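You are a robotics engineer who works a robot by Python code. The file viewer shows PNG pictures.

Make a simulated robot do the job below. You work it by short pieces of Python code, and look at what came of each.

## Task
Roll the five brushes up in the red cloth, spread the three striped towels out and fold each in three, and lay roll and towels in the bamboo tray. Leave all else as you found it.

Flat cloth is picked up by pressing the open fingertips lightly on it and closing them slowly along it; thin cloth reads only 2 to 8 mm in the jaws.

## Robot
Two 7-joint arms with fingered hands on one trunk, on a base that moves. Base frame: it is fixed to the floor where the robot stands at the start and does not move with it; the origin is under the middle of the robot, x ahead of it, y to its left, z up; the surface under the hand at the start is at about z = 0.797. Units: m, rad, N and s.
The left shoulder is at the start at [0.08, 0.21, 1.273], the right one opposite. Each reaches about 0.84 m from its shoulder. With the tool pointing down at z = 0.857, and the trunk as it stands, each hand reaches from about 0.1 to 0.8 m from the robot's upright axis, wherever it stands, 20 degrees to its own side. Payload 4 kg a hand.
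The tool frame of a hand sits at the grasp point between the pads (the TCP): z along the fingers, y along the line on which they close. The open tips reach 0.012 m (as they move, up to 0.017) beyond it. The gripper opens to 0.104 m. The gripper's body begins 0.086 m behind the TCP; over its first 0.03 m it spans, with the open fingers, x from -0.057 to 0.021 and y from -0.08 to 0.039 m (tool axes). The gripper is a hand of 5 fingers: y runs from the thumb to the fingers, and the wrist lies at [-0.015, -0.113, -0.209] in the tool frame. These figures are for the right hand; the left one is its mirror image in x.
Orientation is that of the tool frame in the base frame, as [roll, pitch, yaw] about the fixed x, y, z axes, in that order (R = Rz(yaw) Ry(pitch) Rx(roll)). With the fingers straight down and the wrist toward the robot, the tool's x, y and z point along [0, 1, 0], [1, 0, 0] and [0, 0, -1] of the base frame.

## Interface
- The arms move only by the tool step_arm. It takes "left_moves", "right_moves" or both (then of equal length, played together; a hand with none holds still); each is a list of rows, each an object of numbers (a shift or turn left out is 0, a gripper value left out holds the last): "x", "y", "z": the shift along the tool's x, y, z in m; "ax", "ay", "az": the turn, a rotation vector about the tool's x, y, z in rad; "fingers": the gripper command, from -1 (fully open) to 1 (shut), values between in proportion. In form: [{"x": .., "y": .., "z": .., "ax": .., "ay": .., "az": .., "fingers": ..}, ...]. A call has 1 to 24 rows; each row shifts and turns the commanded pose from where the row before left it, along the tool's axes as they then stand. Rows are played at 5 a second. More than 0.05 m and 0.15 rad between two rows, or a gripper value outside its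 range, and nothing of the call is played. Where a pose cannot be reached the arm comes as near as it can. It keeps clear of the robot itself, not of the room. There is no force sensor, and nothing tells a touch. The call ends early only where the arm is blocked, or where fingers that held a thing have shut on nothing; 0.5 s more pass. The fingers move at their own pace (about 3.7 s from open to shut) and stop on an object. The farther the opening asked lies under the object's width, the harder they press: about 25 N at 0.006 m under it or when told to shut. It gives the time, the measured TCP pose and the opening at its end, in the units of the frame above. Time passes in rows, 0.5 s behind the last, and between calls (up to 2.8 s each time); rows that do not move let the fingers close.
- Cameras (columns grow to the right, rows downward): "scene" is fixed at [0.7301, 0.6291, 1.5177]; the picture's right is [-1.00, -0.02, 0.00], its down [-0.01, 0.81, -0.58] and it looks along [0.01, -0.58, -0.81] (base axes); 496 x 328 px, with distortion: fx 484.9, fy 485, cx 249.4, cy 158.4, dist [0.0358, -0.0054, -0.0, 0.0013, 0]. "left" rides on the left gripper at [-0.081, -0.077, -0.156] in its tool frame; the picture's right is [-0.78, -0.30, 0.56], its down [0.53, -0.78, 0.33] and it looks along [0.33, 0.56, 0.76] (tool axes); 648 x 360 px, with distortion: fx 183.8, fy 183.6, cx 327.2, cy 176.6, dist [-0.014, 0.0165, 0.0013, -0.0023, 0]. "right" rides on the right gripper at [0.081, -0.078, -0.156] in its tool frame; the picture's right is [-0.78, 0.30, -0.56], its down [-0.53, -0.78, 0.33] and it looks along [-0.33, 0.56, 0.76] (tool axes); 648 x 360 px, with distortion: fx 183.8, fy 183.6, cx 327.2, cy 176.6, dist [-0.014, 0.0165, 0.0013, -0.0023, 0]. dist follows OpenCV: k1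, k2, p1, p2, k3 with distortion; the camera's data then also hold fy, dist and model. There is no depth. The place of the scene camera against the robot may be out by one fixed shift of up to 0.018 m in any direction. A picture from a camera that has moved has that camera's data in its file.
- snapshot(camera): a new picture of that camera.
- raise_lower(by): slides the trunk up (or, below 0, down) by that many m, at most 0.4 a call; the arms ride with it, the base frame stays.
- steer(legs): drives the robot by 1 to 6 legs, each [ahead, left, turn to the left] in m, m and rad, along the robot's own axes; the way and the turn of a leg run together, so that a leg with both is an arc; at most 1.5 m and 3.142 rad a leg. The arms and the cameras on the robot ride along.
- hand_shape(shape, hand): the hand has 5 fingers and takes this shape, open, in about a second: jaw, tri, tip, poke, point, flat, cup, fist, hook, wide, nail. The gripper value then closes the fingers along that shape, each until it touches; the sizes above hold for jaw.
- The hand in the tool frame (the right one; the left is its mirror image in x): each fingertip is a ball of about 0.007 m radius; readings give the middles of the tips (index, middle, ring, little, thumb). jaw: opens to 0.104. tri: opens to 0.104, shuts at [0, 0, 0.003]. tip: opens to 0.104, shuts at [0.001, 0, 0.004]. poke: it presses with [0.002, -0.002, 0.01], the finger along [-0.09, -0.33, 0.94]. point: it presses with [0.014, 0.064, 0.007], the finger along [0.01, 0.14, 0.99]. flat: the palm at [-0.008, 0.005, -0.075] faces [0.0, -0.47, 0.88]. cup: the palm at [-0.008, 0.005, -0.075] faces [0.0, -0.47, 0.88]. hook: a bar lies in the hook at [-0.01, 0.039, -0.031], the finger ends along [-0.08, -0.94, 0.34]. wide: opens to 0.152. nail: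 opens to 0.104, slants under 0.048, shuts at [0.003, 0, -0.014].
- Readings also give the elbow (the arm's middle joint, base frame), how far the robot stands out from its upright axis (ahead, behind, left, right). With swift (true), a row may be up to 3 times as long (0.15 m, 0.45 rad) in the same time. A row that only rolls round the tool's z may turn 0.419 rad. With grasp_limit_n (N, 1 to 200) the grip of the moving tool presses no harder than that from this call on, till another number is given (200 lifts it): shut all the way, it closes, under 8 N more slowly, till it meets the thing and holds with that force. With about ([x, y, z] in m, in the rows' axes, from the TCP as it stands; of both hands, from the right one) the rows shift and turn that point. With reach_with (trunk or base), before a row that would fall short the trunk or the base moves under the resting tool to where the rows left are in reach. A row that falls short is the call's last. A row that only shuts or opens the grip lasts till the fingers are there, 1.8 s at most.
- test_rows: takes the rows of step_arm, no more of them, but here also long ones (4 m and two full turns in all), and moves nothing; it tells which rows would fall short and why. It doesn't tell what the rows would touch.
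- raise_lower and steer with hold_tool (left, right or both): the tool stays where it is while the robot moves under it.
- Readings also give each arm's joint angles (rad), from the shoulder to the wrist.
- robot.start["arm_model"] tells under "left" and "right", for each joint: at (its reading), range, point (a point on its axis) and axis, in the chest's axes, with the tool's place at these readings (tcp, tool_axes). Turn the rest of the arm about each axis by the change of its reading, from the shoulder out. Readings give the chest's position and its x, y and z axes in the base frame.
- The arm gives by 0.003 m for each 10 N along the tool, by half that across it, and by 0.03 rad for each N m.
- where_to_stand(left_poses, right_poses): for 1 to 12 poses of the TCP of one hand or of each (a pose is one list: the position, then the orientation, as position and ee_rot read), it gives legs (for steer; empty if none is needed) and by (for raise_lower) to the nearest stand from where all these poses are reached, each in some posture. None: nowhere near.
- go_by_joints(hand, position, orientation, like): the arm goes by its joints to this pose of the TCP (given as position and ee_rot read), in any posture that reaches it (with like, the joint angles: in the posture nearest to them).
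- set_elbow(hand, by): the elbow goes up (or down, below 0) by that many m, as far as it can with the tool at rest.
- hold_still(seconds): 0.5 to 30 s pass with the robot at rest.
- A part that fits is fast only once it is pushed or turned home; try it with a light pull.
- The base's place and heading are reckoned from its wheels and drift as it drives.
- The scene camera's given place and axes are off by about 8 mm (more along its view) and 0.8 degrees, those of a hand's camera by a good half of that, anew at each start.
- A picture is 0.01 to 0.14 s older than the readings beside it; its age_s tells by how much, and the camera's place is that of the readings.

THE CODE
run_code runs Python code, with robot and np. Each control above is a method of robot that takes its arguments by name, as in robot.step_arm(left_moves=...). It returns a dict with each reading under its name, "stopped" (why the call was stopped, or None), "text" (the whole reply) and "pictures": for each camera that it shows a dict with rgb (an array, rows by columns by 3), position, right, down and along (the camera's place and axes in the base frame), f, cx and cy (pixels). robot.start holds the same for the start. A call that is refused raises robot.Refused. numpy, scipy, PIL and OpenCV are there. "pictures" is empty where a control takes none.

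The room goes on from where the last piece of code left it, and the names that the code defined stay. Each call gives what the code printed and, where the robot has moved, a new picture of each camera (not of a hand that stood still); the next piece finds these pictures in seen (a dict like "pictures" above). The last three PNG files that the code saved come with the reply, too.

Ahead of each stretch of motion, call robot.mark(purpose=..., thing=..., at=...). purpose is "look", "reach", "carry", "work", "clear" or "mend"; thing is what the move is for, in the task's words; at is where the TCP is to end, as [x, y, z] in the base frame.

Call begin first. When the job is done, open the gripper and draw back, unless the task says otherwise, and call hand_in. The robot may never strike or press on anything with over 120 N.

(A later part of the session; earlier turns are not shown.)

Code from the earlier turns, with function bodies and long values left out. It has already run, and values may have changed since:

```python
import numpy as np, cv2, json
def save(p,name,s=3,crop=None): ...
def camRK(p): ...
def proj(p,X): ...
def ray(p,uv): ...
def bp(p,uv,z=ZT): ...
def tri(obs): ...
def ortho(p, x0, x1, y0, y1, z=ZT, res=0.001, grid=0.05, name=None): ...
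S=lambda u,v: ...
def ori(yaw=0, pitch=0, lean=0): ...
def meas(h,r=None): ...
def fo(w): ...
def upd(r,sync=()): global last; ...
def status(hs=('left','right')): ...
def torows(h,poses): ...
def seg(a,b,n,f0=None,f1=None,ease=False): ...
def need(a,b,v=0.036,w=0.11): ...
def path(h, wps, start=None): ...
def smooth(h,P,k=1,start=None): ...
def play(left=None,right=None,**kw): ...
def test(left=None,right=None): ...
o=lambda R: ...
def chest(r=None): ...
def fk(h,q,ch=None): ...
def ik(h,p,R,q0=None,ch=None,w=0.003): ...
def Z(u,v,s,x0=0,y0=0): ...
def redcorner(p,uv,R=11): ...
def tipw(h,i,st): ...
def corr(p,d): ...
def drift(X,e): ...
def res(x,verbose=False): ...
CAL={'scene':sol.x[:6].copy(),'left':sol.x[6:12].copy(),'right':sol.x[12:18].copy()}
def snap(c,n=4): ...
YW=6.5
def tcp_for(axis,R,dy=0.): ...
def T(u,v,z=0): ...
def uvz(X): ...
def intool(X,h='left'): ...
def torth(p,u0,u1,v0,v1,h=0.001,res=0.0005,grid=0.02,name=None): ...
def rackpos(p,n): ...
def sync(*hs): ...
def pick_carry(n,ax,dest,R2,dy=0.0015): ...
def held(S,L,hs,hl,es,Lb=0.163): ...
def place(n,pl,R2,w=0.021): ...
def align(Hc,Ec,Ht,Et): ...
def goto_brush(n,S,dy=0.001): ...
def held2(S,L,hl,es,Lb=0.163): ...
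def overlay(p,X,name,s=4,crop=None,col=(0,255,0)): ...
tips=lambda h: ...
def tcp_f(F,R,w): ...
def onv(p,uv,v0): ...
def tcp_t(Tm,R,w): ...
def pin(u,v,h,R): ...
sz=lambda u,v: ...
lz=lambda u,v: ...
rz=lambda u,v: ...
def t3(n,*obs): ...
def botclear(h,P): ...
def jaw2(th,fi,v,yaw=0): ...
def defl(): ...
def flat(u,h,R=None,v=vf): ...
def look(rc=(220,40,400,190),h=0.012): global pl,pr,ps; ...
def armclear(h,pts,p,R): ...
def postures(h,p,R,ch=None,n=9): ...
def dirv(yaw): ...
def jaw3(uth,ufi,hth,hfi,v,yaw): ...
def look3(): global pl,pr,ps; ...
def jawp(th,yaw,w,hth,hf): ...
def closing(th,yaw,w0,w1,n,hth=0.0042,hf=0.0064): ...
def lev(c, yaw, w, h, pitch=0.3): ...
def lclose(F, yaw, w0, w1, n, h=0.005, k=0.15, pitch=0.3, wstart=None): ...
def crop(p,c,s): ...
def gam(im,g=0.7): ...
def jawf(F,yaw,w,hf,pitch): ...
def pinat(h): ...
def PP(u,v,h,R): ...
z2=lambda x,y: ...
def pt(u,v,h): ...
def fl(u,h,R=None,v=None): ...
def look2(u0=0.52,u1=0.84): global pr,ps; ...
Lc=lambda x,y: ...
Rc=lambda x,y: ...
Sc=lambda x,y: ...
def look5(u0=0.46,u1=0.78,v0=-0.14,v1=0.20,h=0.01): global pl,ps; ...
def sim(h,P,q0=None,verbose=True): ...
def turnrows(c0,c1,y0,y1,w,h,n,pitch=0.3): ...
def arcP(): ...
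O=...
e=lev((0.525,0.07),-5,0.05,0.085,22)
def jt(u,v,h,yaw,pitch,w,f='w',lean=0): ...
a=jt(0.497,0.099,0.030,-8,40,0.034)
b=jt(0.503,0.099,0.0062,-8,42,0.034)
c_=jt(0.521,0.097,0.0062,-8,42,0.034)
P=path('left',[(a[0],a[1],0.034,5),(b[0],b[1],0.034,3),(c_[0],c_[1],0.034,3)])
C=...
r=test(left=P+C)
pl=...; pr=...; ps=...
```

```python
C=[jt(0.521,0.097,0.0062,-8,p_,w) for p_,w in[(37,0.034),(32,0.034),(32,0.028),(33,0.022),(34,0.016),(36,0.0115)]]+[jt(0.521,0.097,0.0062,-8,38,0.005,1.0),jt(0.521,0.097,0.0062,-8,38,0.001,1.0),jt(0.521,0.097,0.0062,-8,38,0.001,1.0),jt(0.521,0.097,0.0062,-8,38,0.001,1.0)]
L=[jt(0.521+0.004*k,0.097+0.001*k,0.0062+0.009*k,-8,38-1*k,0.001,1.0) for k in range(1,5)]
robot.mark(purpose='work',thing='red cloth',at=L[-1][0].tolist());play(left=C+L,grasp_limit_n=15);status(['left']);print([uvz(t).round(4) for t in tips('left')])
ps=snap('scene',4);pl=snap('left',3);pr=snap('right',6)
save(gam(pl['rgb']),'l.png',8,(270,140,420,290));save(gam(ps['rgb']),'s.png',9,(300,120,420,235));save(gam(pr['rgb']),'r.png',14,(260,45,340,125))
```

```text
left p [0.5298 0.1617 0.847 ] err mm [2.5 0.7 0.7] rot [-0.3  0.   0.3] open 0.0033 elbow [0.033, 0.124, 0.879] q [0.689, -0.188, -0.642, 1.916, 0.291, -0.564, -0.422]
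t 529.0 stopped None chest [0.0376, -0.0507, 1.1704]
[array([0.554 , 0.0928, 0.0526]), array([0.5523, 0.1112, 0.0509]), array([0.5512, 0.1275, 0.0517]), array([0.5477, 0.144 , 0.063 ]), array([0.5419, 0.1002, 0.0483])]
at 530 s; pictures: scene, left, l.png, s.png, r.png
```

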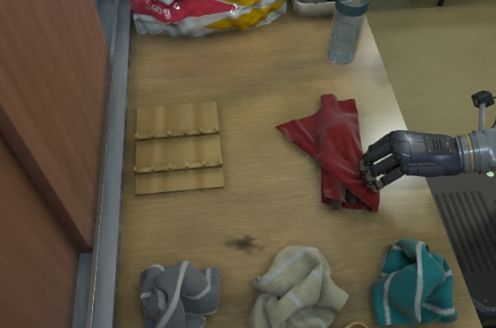

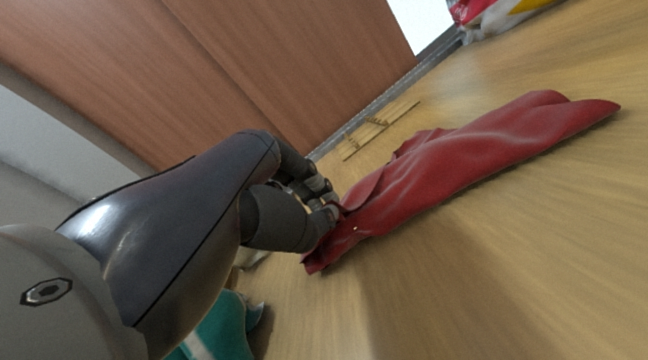

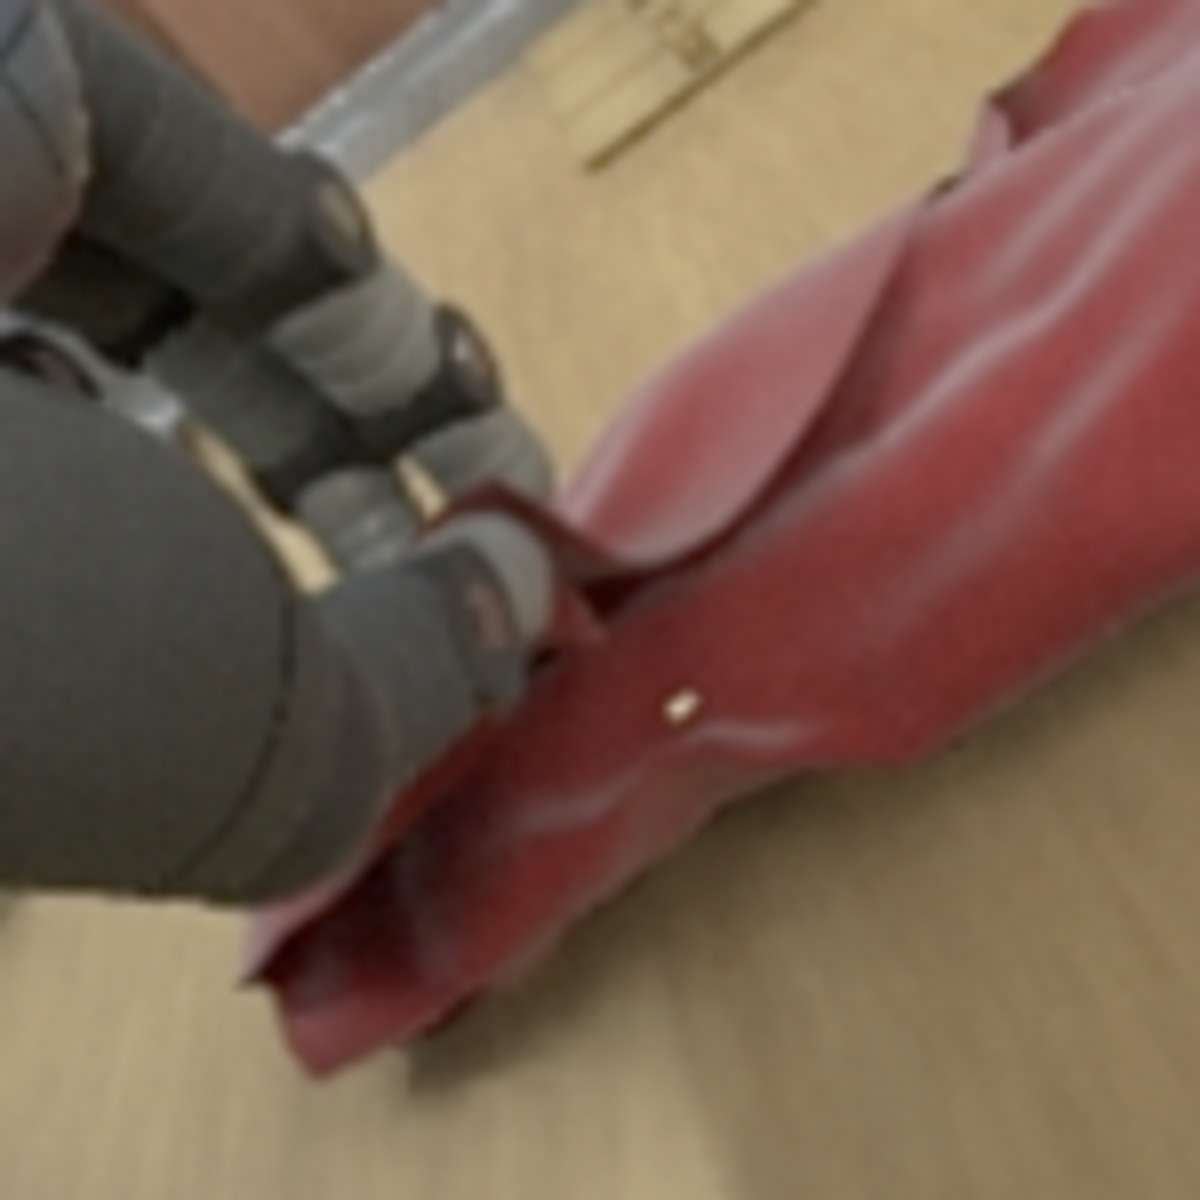

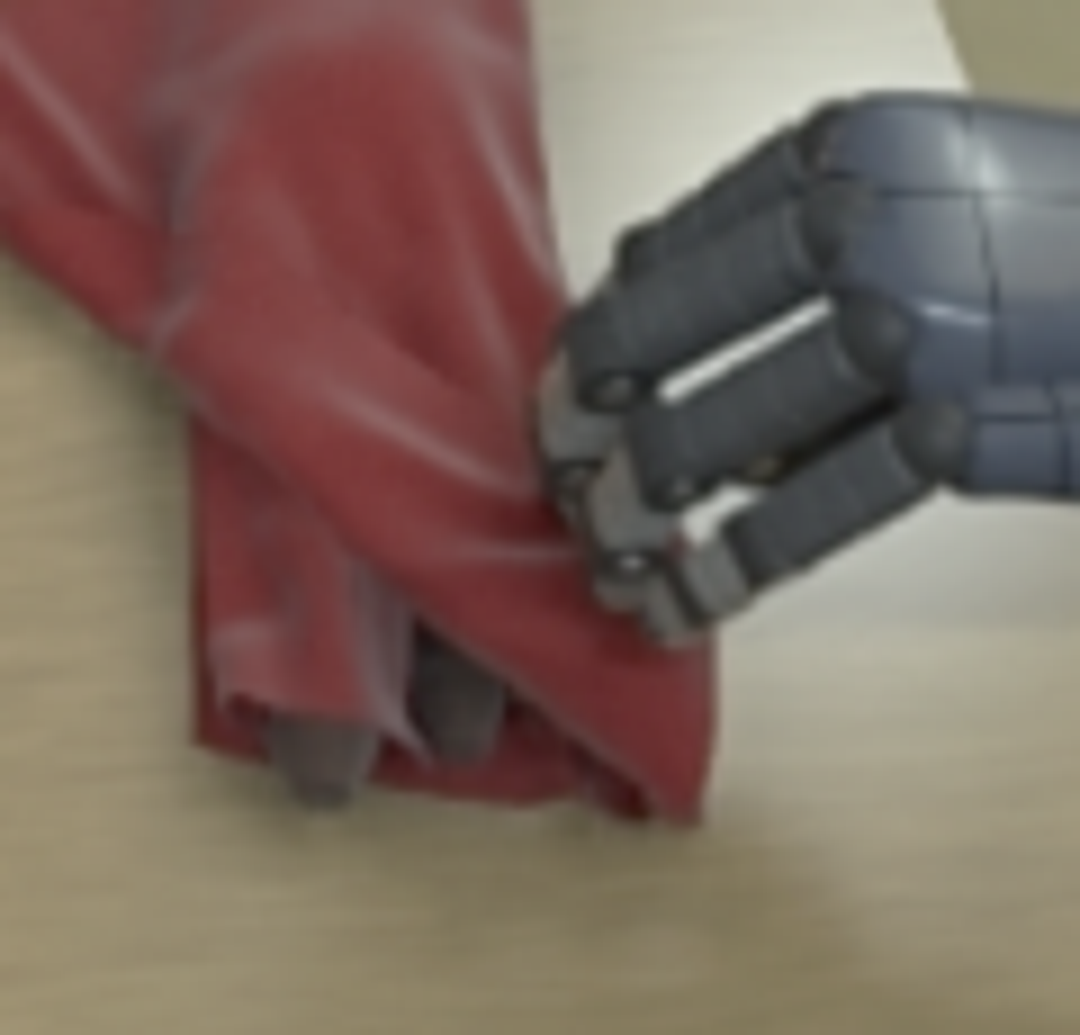

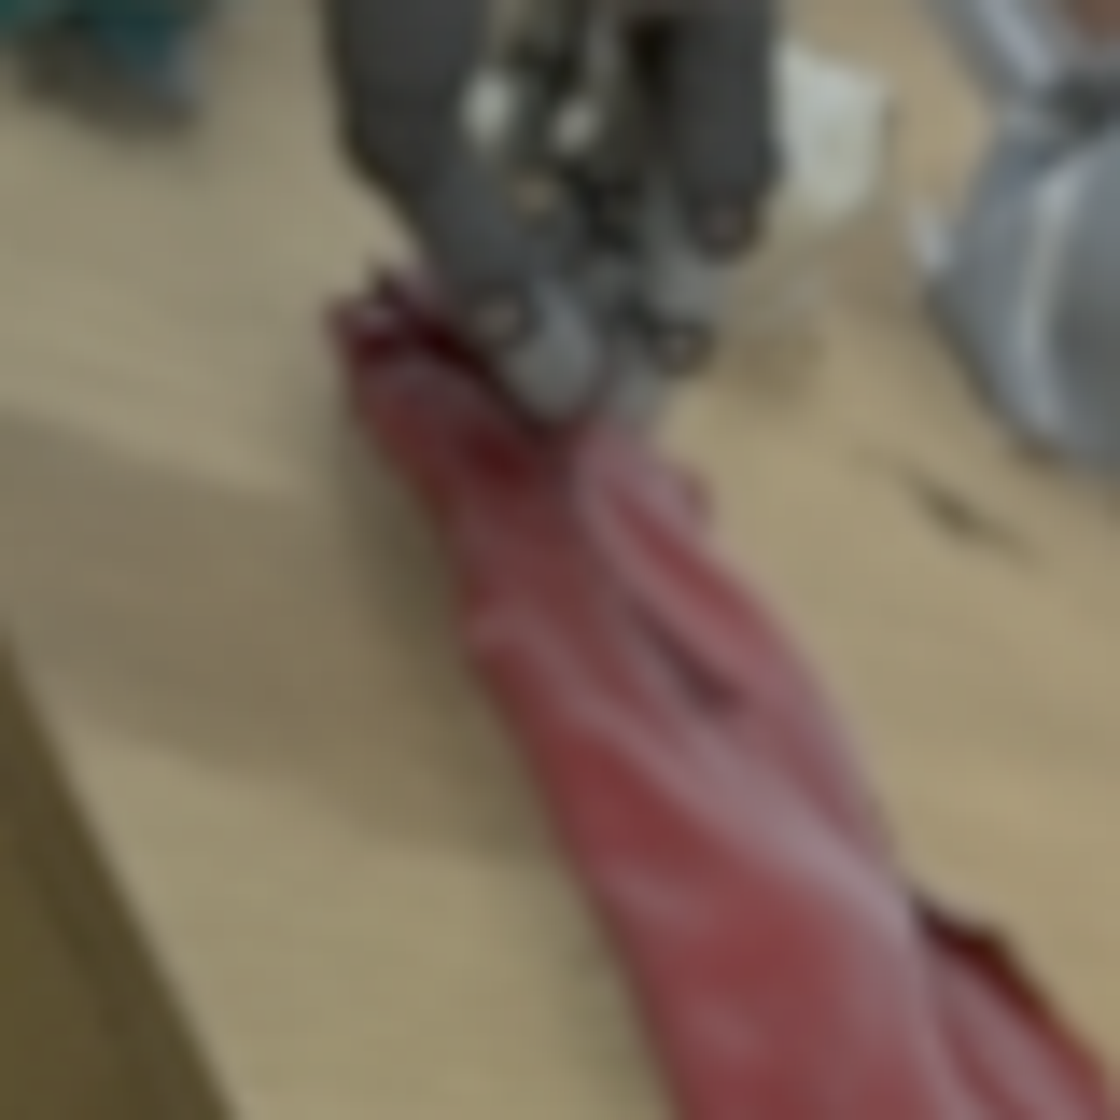

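```python
R1=ori(YW-8,22)
P=path('left',[(PP(0.555,0.112,0.078,ori(YW-8,28))[0],ori(YW-8,28),None,3),(PP(0.575,0.125,0.098,R1)[0],R1,None,3)])
r=test(left=P)
if r['text'].startswith('every'):
    robot.mark(purpose='work',thing='red cloth',at=P[-1][0].tolist());play(left=P);status(['left'])
    ps=snap('scene',4);pl=snap('left',3);pr=snap('right',6)
    save(gam(pl['rgb']),'l.png',5,(250,120,520,340));save(gam(ps['rgb']),'s.png',7,(260,70,420,235));save(gam(pr['rgb']),'r.png',10,(260,35,390,165))
```

```text
every row is in reach
left fingertips at the last pose, as now bent (base frame): [[0.569, 0.184, 0.899], [0.565, 0.2, 0.898], [0.562, 0.218, 0.9], [0.559, 0.234, 0.912], [0.555, 0.19, 0.898]]
left p [0.5587 0.1902 0.8989] err mm [2.7 0.9 1.1] rot [-0.2 -0.   0.1] open 0.0033 elbow [0.128, 0.229, 0.878] q [0.716, 0.283, -0.787, 1.925, 0.204, -1.082, 0.028]
t 531.5 stopped None chest [0.0379, -0.0504, 1.1703]
at 532 s; pictures: scene, left, l.png, s.png, r.png
```

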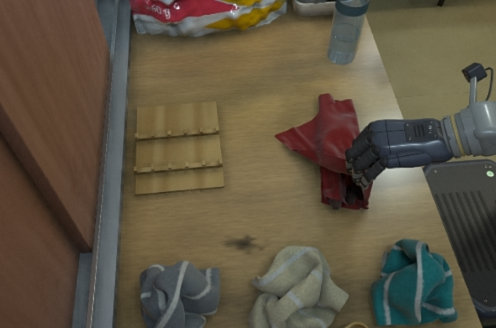

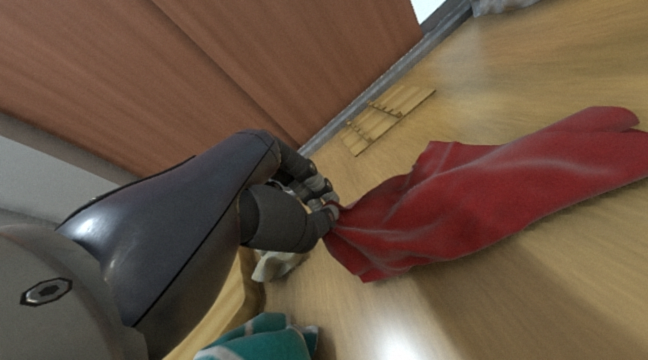

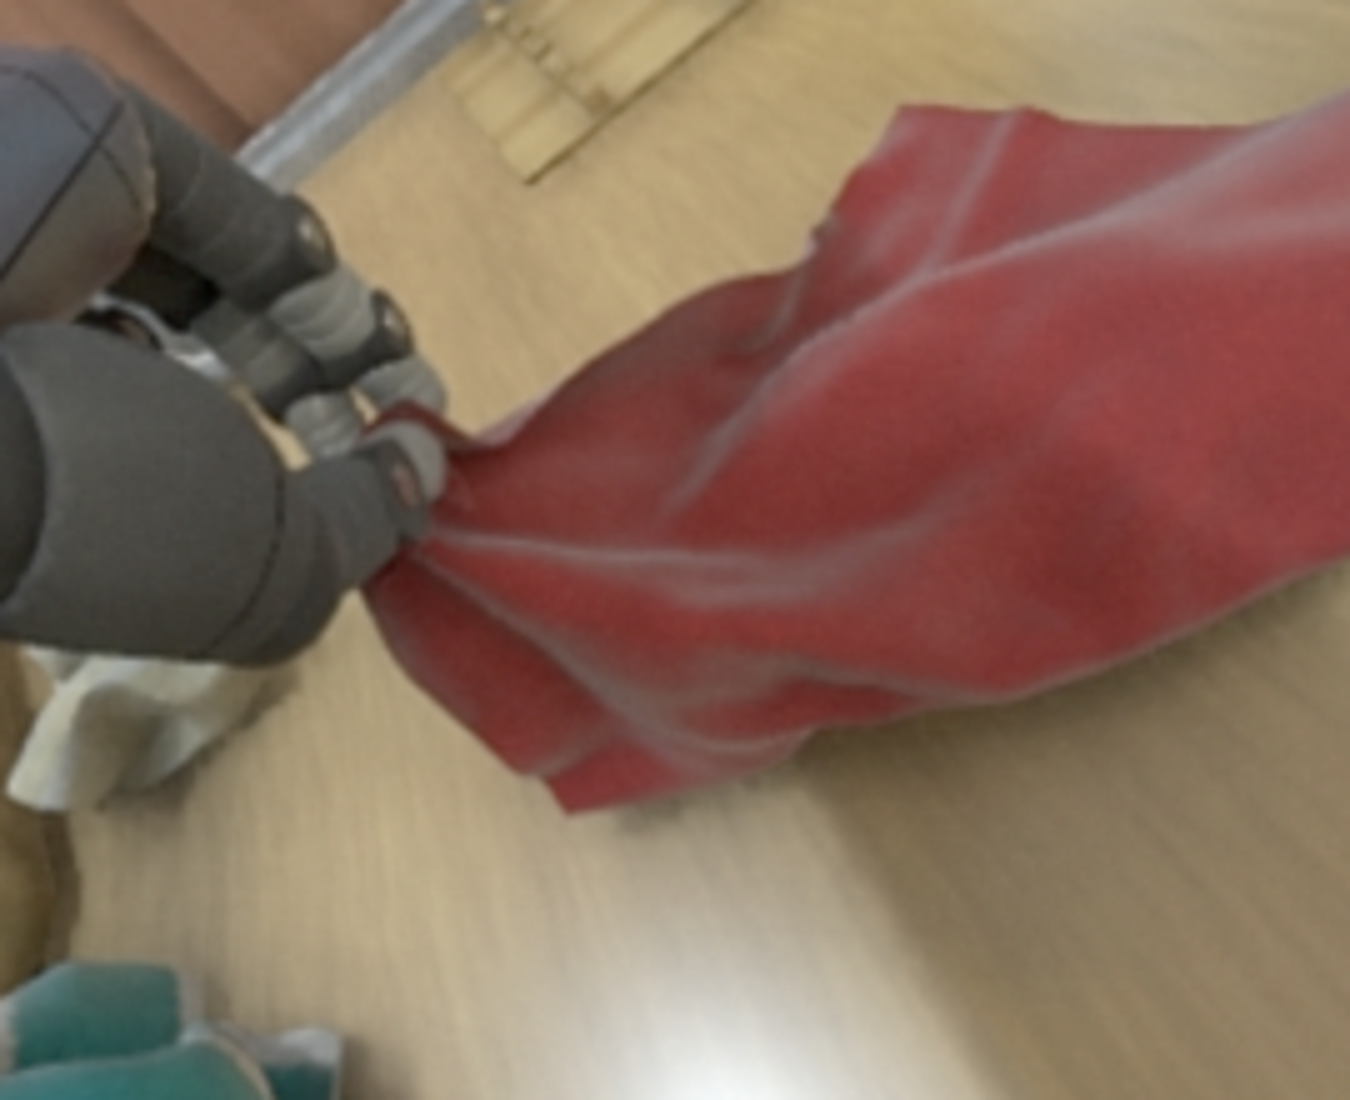

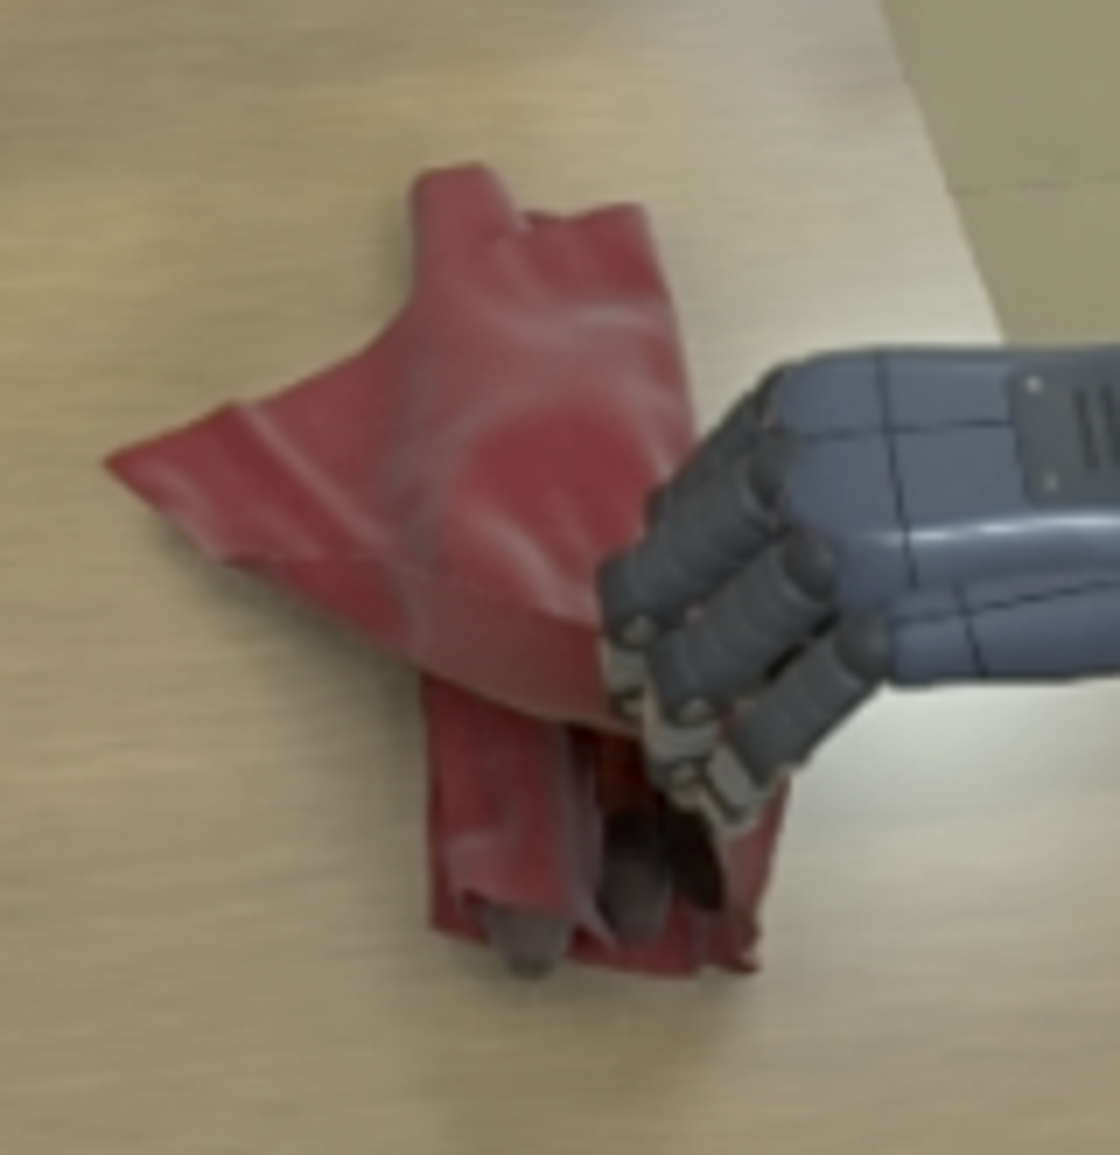

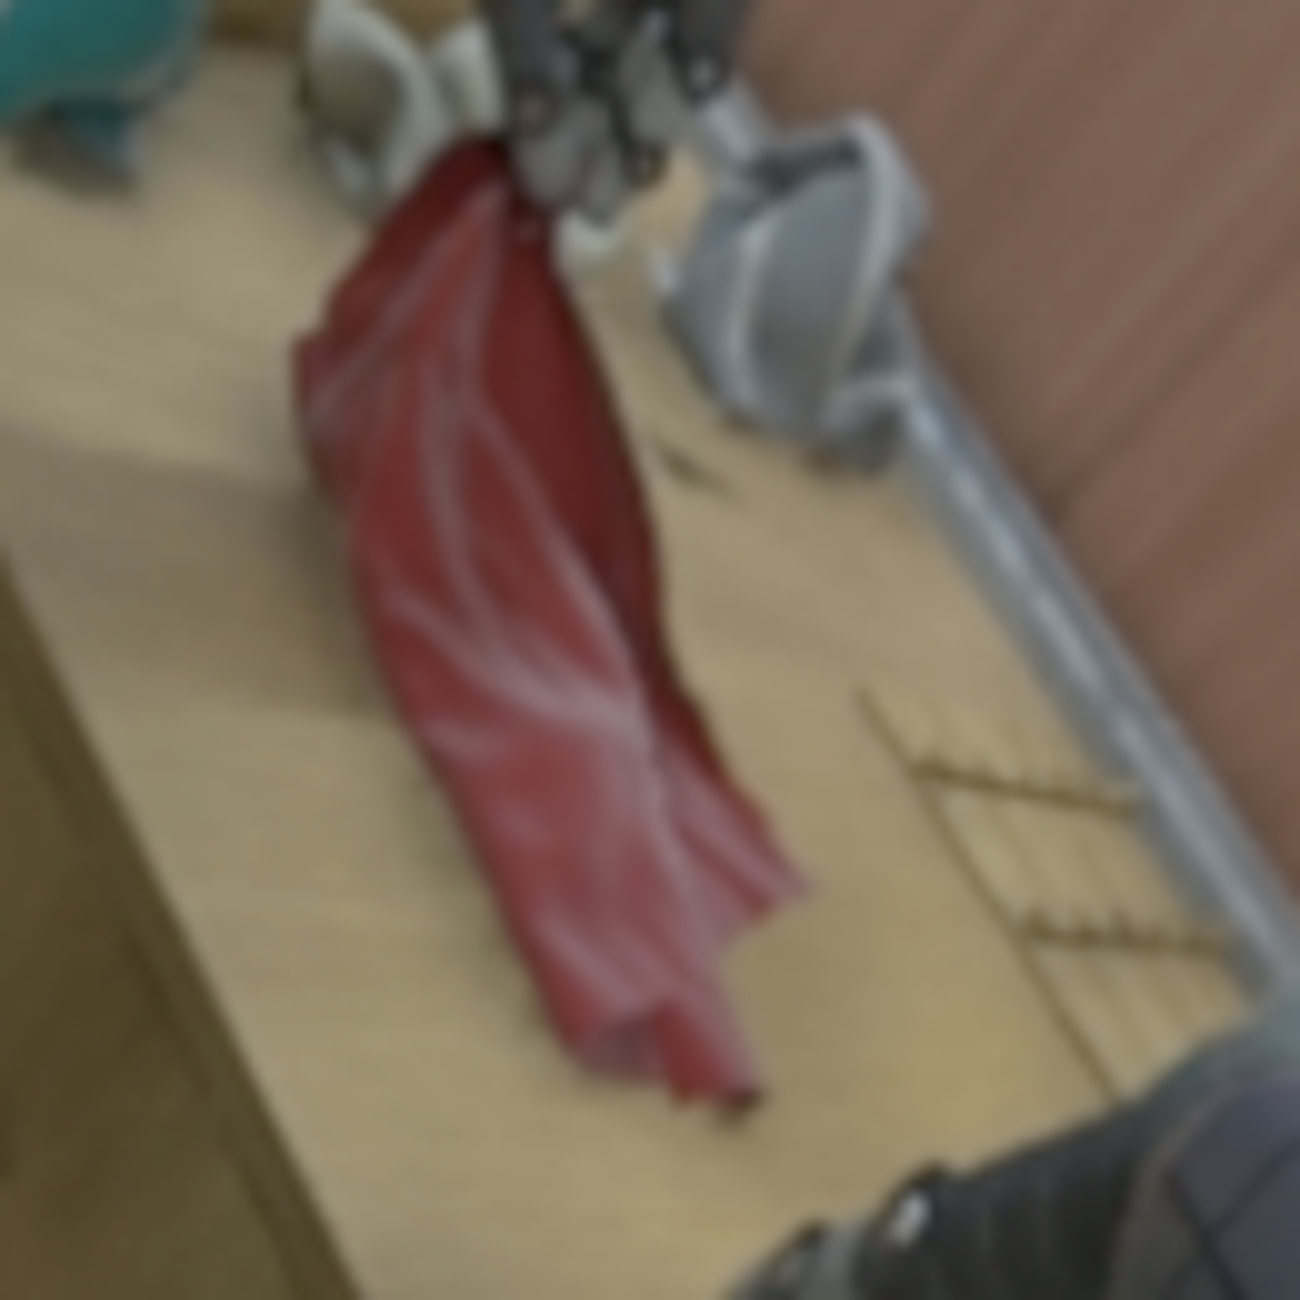

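```python
R1=ori(YW-4,12);R2=ori(YW-2,4)
P=path('left',[(PP(0.612,0.160,0.118,R1)[0],R1,None,3),(PP(0.655,0.180,0.100,R2)[0],R2,None,3)])
r=test(left=P)
if r['text'].startswith('every'):
    robot.mark(purpose='work',thing='red cloth',at=P[-1][0].tolist());play(left=P);status(['left'])
    ps=snap('scene',4);pl=snap('left',3);pr=snap('right',6)
    save(gam(pl['rgb']),'l.png',4,(250,100,600,360));save(gam(ps['rgb']),'s.png',7,(240,70,420,235));save(gam(pr['rgb']),'r.png',10,(260,35,390,165))
```

```text
every row is in reach
left fingertips at the last pose, as now bent (base frame): [[0.643, 0.249, 0.898], [0.638, 0.265, 0.899], [0.633, 0.282, 0.901], [0.633, 0.297, 0.914], [0.629, 0.253, 0.901]]
left p [0.6326 0.2545 0.9013] err mm [2.4 1.5 1.3] rot [-0.2  0.  -0.2] open 0.0033 elbow [0.246, 0.298, 0.948] q [0.522, 0.791, -0.658, 1.438, 0.38, -1.344, 0.18]
t 533.8 stopped None chest [0.0387, -0.0501, 1.1703]
at 534 s; pictures: scene, left, l.png, s.png, r.png
```

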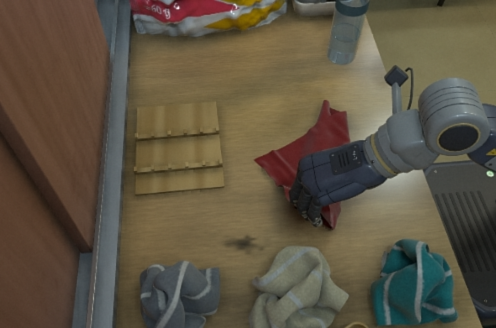

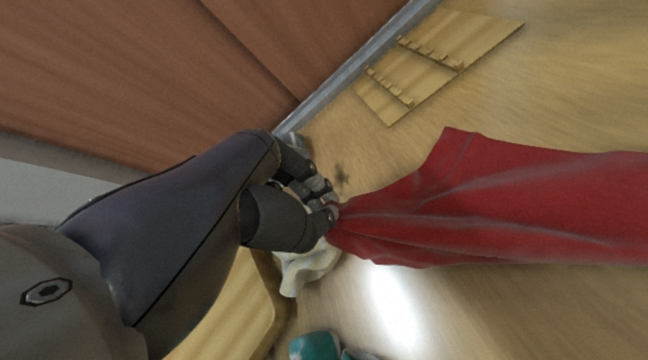

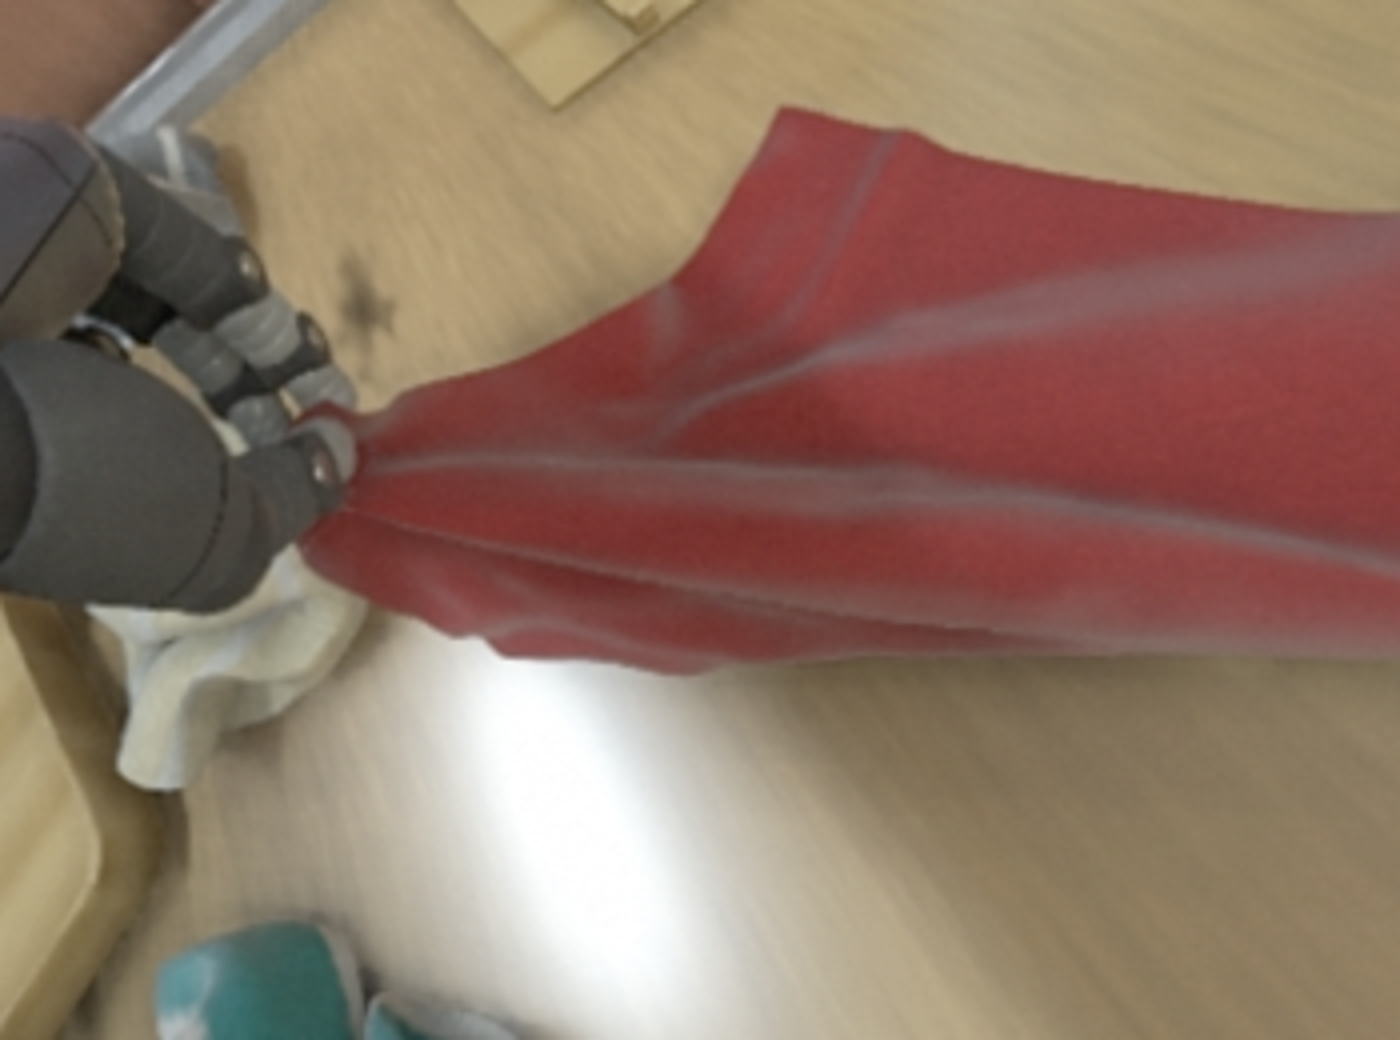

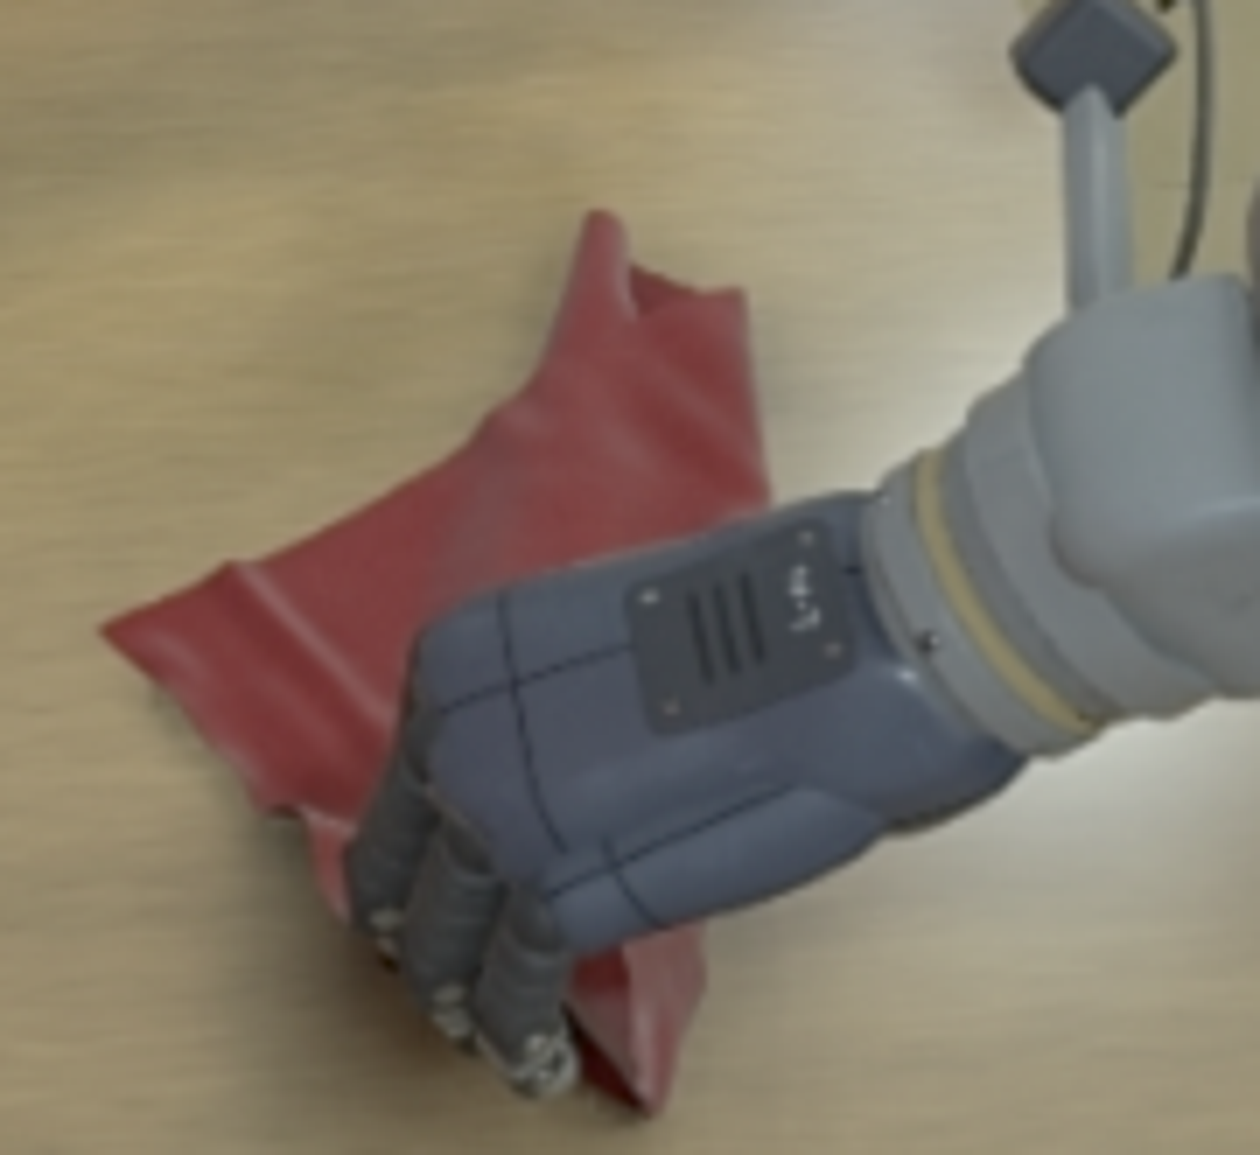

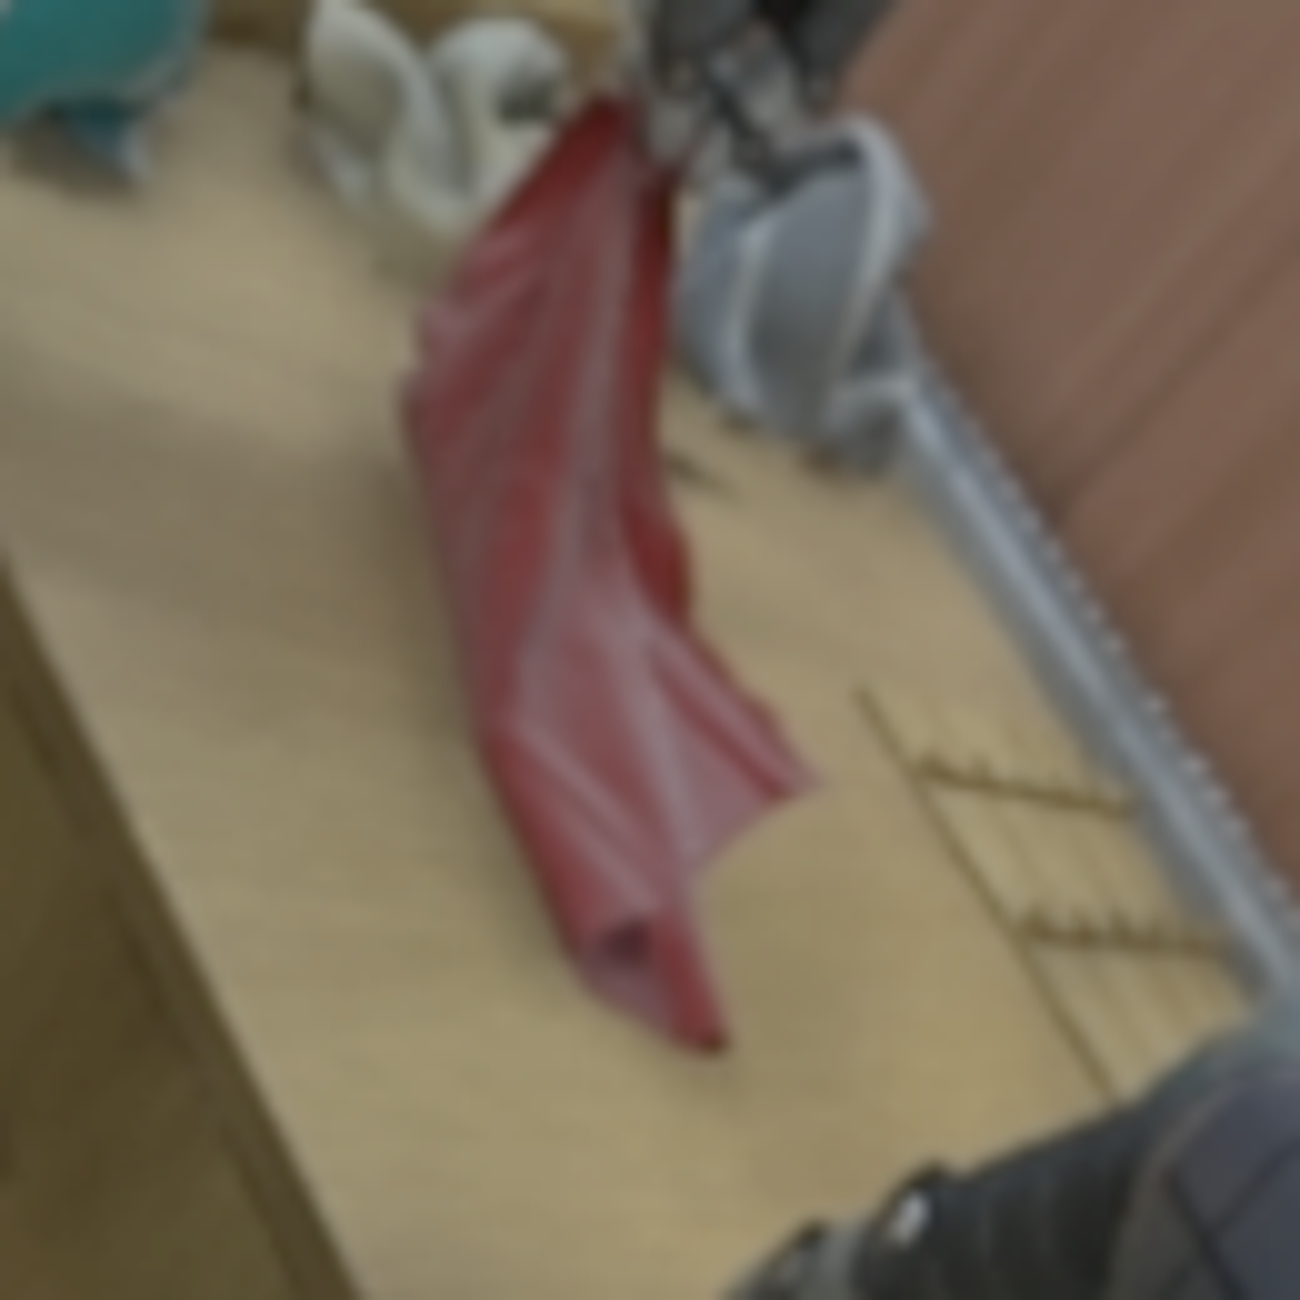

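```python
R1=ori(YW-4,0);R2=ori(YW-6,-8)
P=path('left',[(PP(0.685,0.150,0.066,R1)[0],R1,None,4),(PP(0.702,0.136,0.020,R2)[0],R2,None,4)])
O=[(P[-1][0],P[-1][1],fo(0.026))]
R3=ori(YW-10,2)
Q=path('left',[(T(0.703,0.132,0.06),R2,0.03,3),(T(0.63,0.06,0.115),R3,0.08,5)],start=P[-1][:2])
r=test(left=P+O+Q)
if r['text'].startswith('every'):
    robot.mark(purpose='work',thing='red cloth',at=P[-1][0].tolist());play(left=P+O)
    robot.mark(purpose='clear',thing='red cloth',at=Q[-1][0].tolist());play(left=Q);status(['left'])
    ps=snap('scene',4);pl=snap('left',3);pr=snap('right',6)
    torth(pl,0.50,0.76,-0.12,0.22,0.012,0.0004,0.02,'l.png');torth(ps,0.50,0.76,-0.12,0.22,0.012,0.0004,0.02,'o.png');save(gam(ps['rgb']),'s.png',7,(230,80,390,245))
```

```text
every row is in reach
left fingertips at the last pose, as now bent (base frame): [[0.631, 0.126, 0.91], [0.628, 0.142, 0.911], [0.626, 0.16, 0.914], [0.628, 0.175, 0.926], [0.618, 0.131, 0.913]]
left p [0.6209 0.1316 0.9128] err mm [1.7 0.7 0.8] rot [ 0.  -0.1 -0. ] open 0.0801 elbow [0.275, 0.272, 0.956] q [0.335, 0.826, -0.742, 1.501, 0.374, -1.442, 0.328]
t 538.5 stopped None chest [0.0384, -0.0506, 1.1705]
at 538 s; pictures: scene, left, l.png, o.png, s.png
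```

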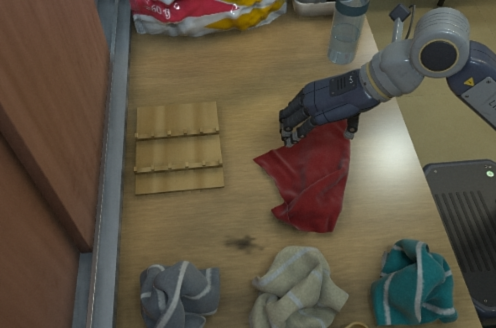

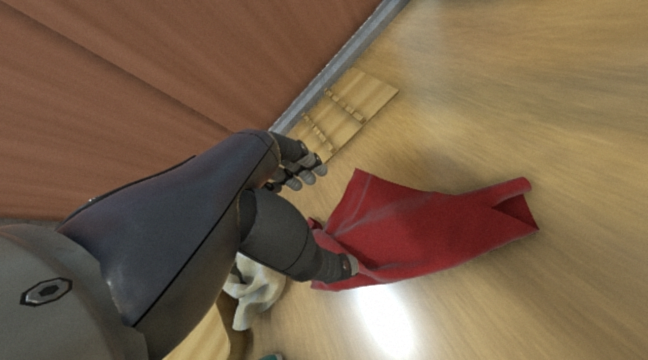

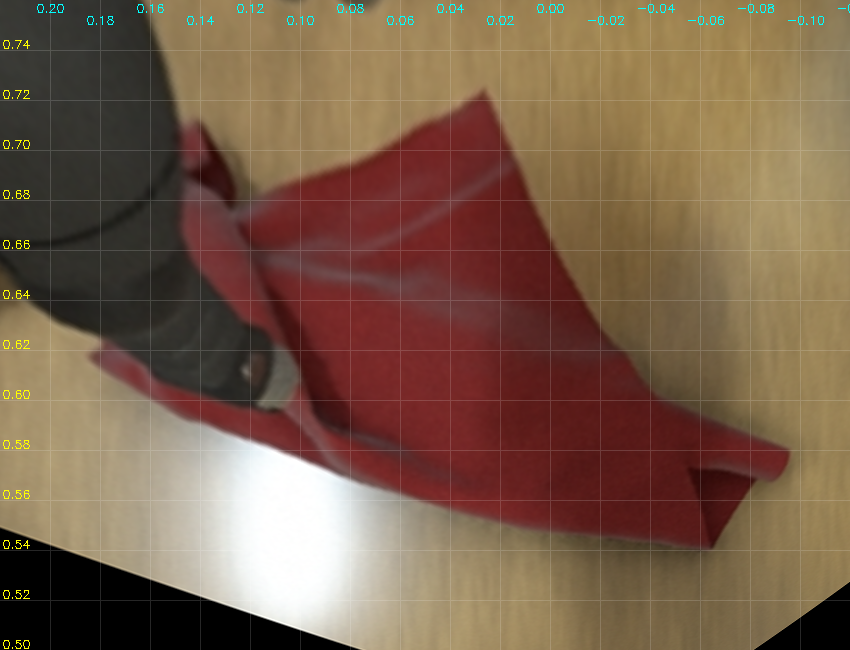

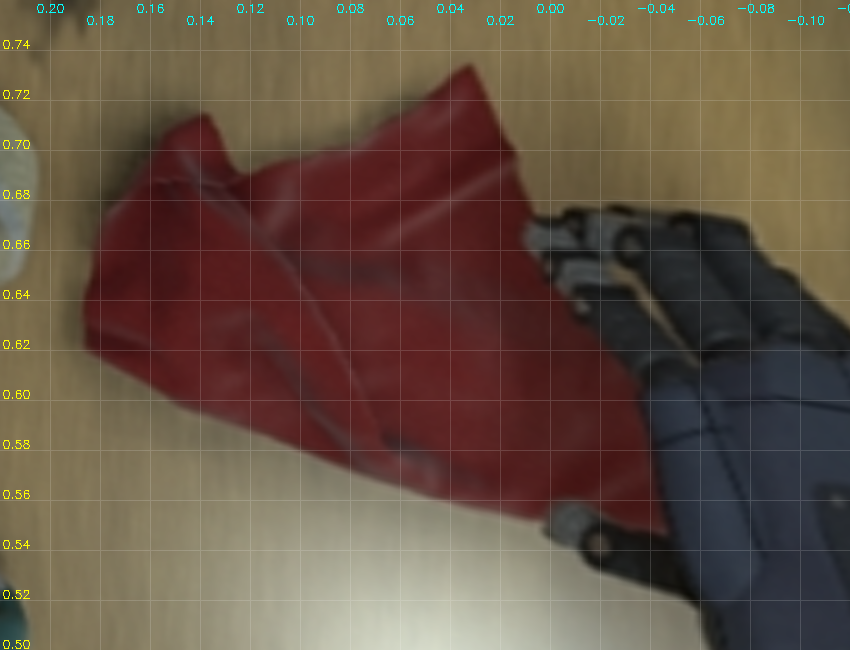

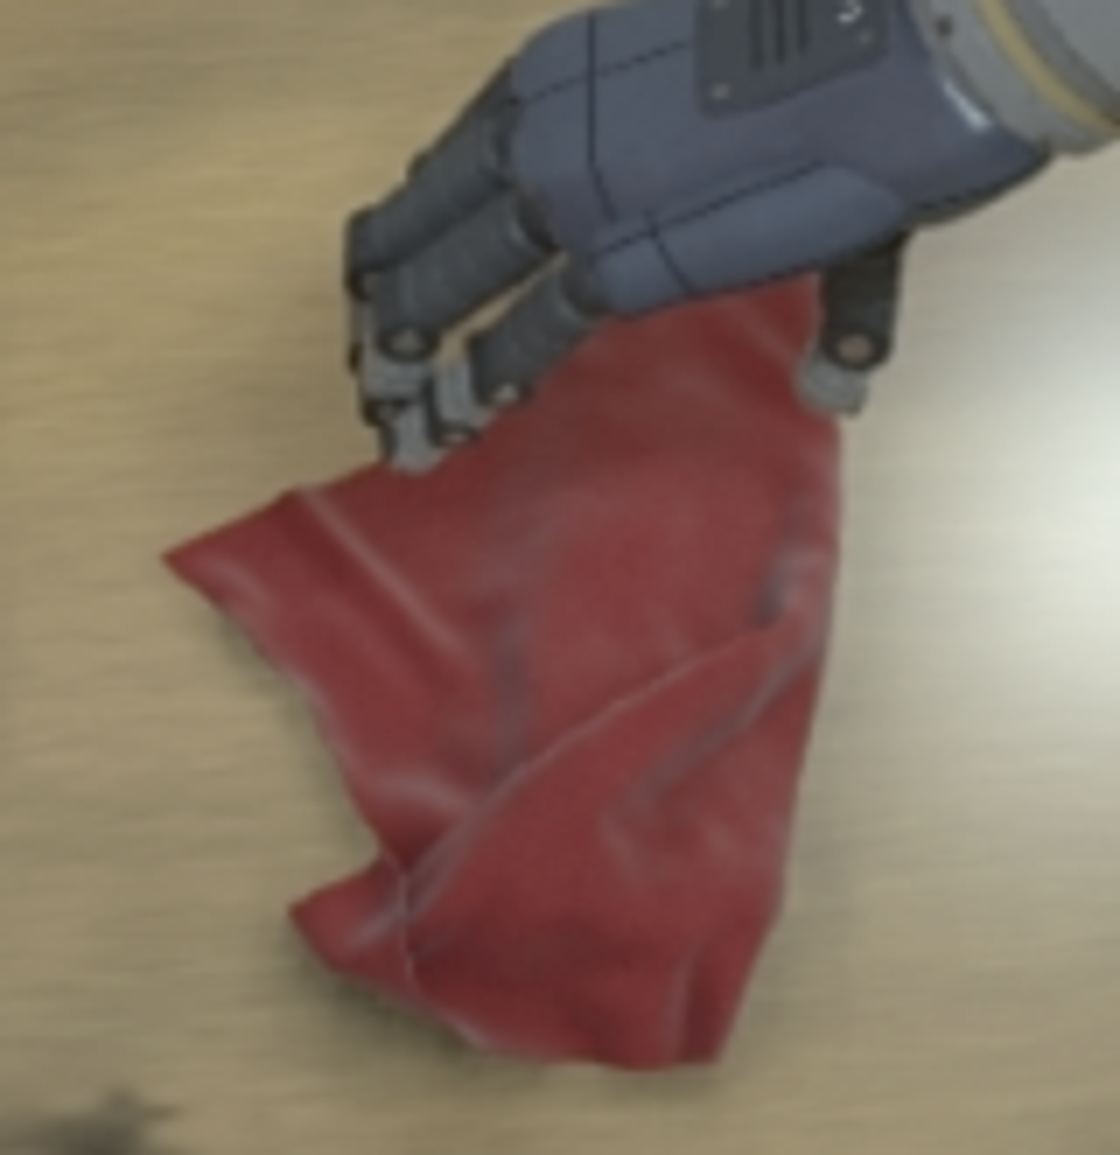

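```python
pr=snap('right',8);pl=snap('left',6)
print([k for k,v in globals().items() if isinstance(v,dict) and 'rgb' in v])
print(robot.start['pictures'].keys())
for k,p in robot.start['pictures'].items(): print(k,uvz(np.array(p['position'])))
p0=corr(robot.start['pictures']['left'],CAL['left']);p1=corr(robot.start['pictures']['right'],CAL['right'])
save(gam(p0['rgb']),'a.png',2);save(gam(p1['rgb']),'b.png',2)
save(gam(pr['rgb']),'r.png',8,(220,0,360,80))
```

```text
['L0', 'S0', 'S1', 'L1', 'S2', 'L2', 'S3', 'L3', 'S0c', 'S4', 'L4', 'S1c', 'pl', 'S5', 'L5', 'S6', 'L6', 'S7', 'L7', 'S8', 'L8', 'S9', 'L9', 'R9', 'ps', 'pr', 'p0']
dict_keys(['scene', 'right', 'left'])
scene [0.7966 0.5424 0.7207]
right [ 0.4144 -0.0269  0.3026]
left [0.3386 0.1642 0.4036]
at 538 s; pictures: a.png, b.png, r.png
```

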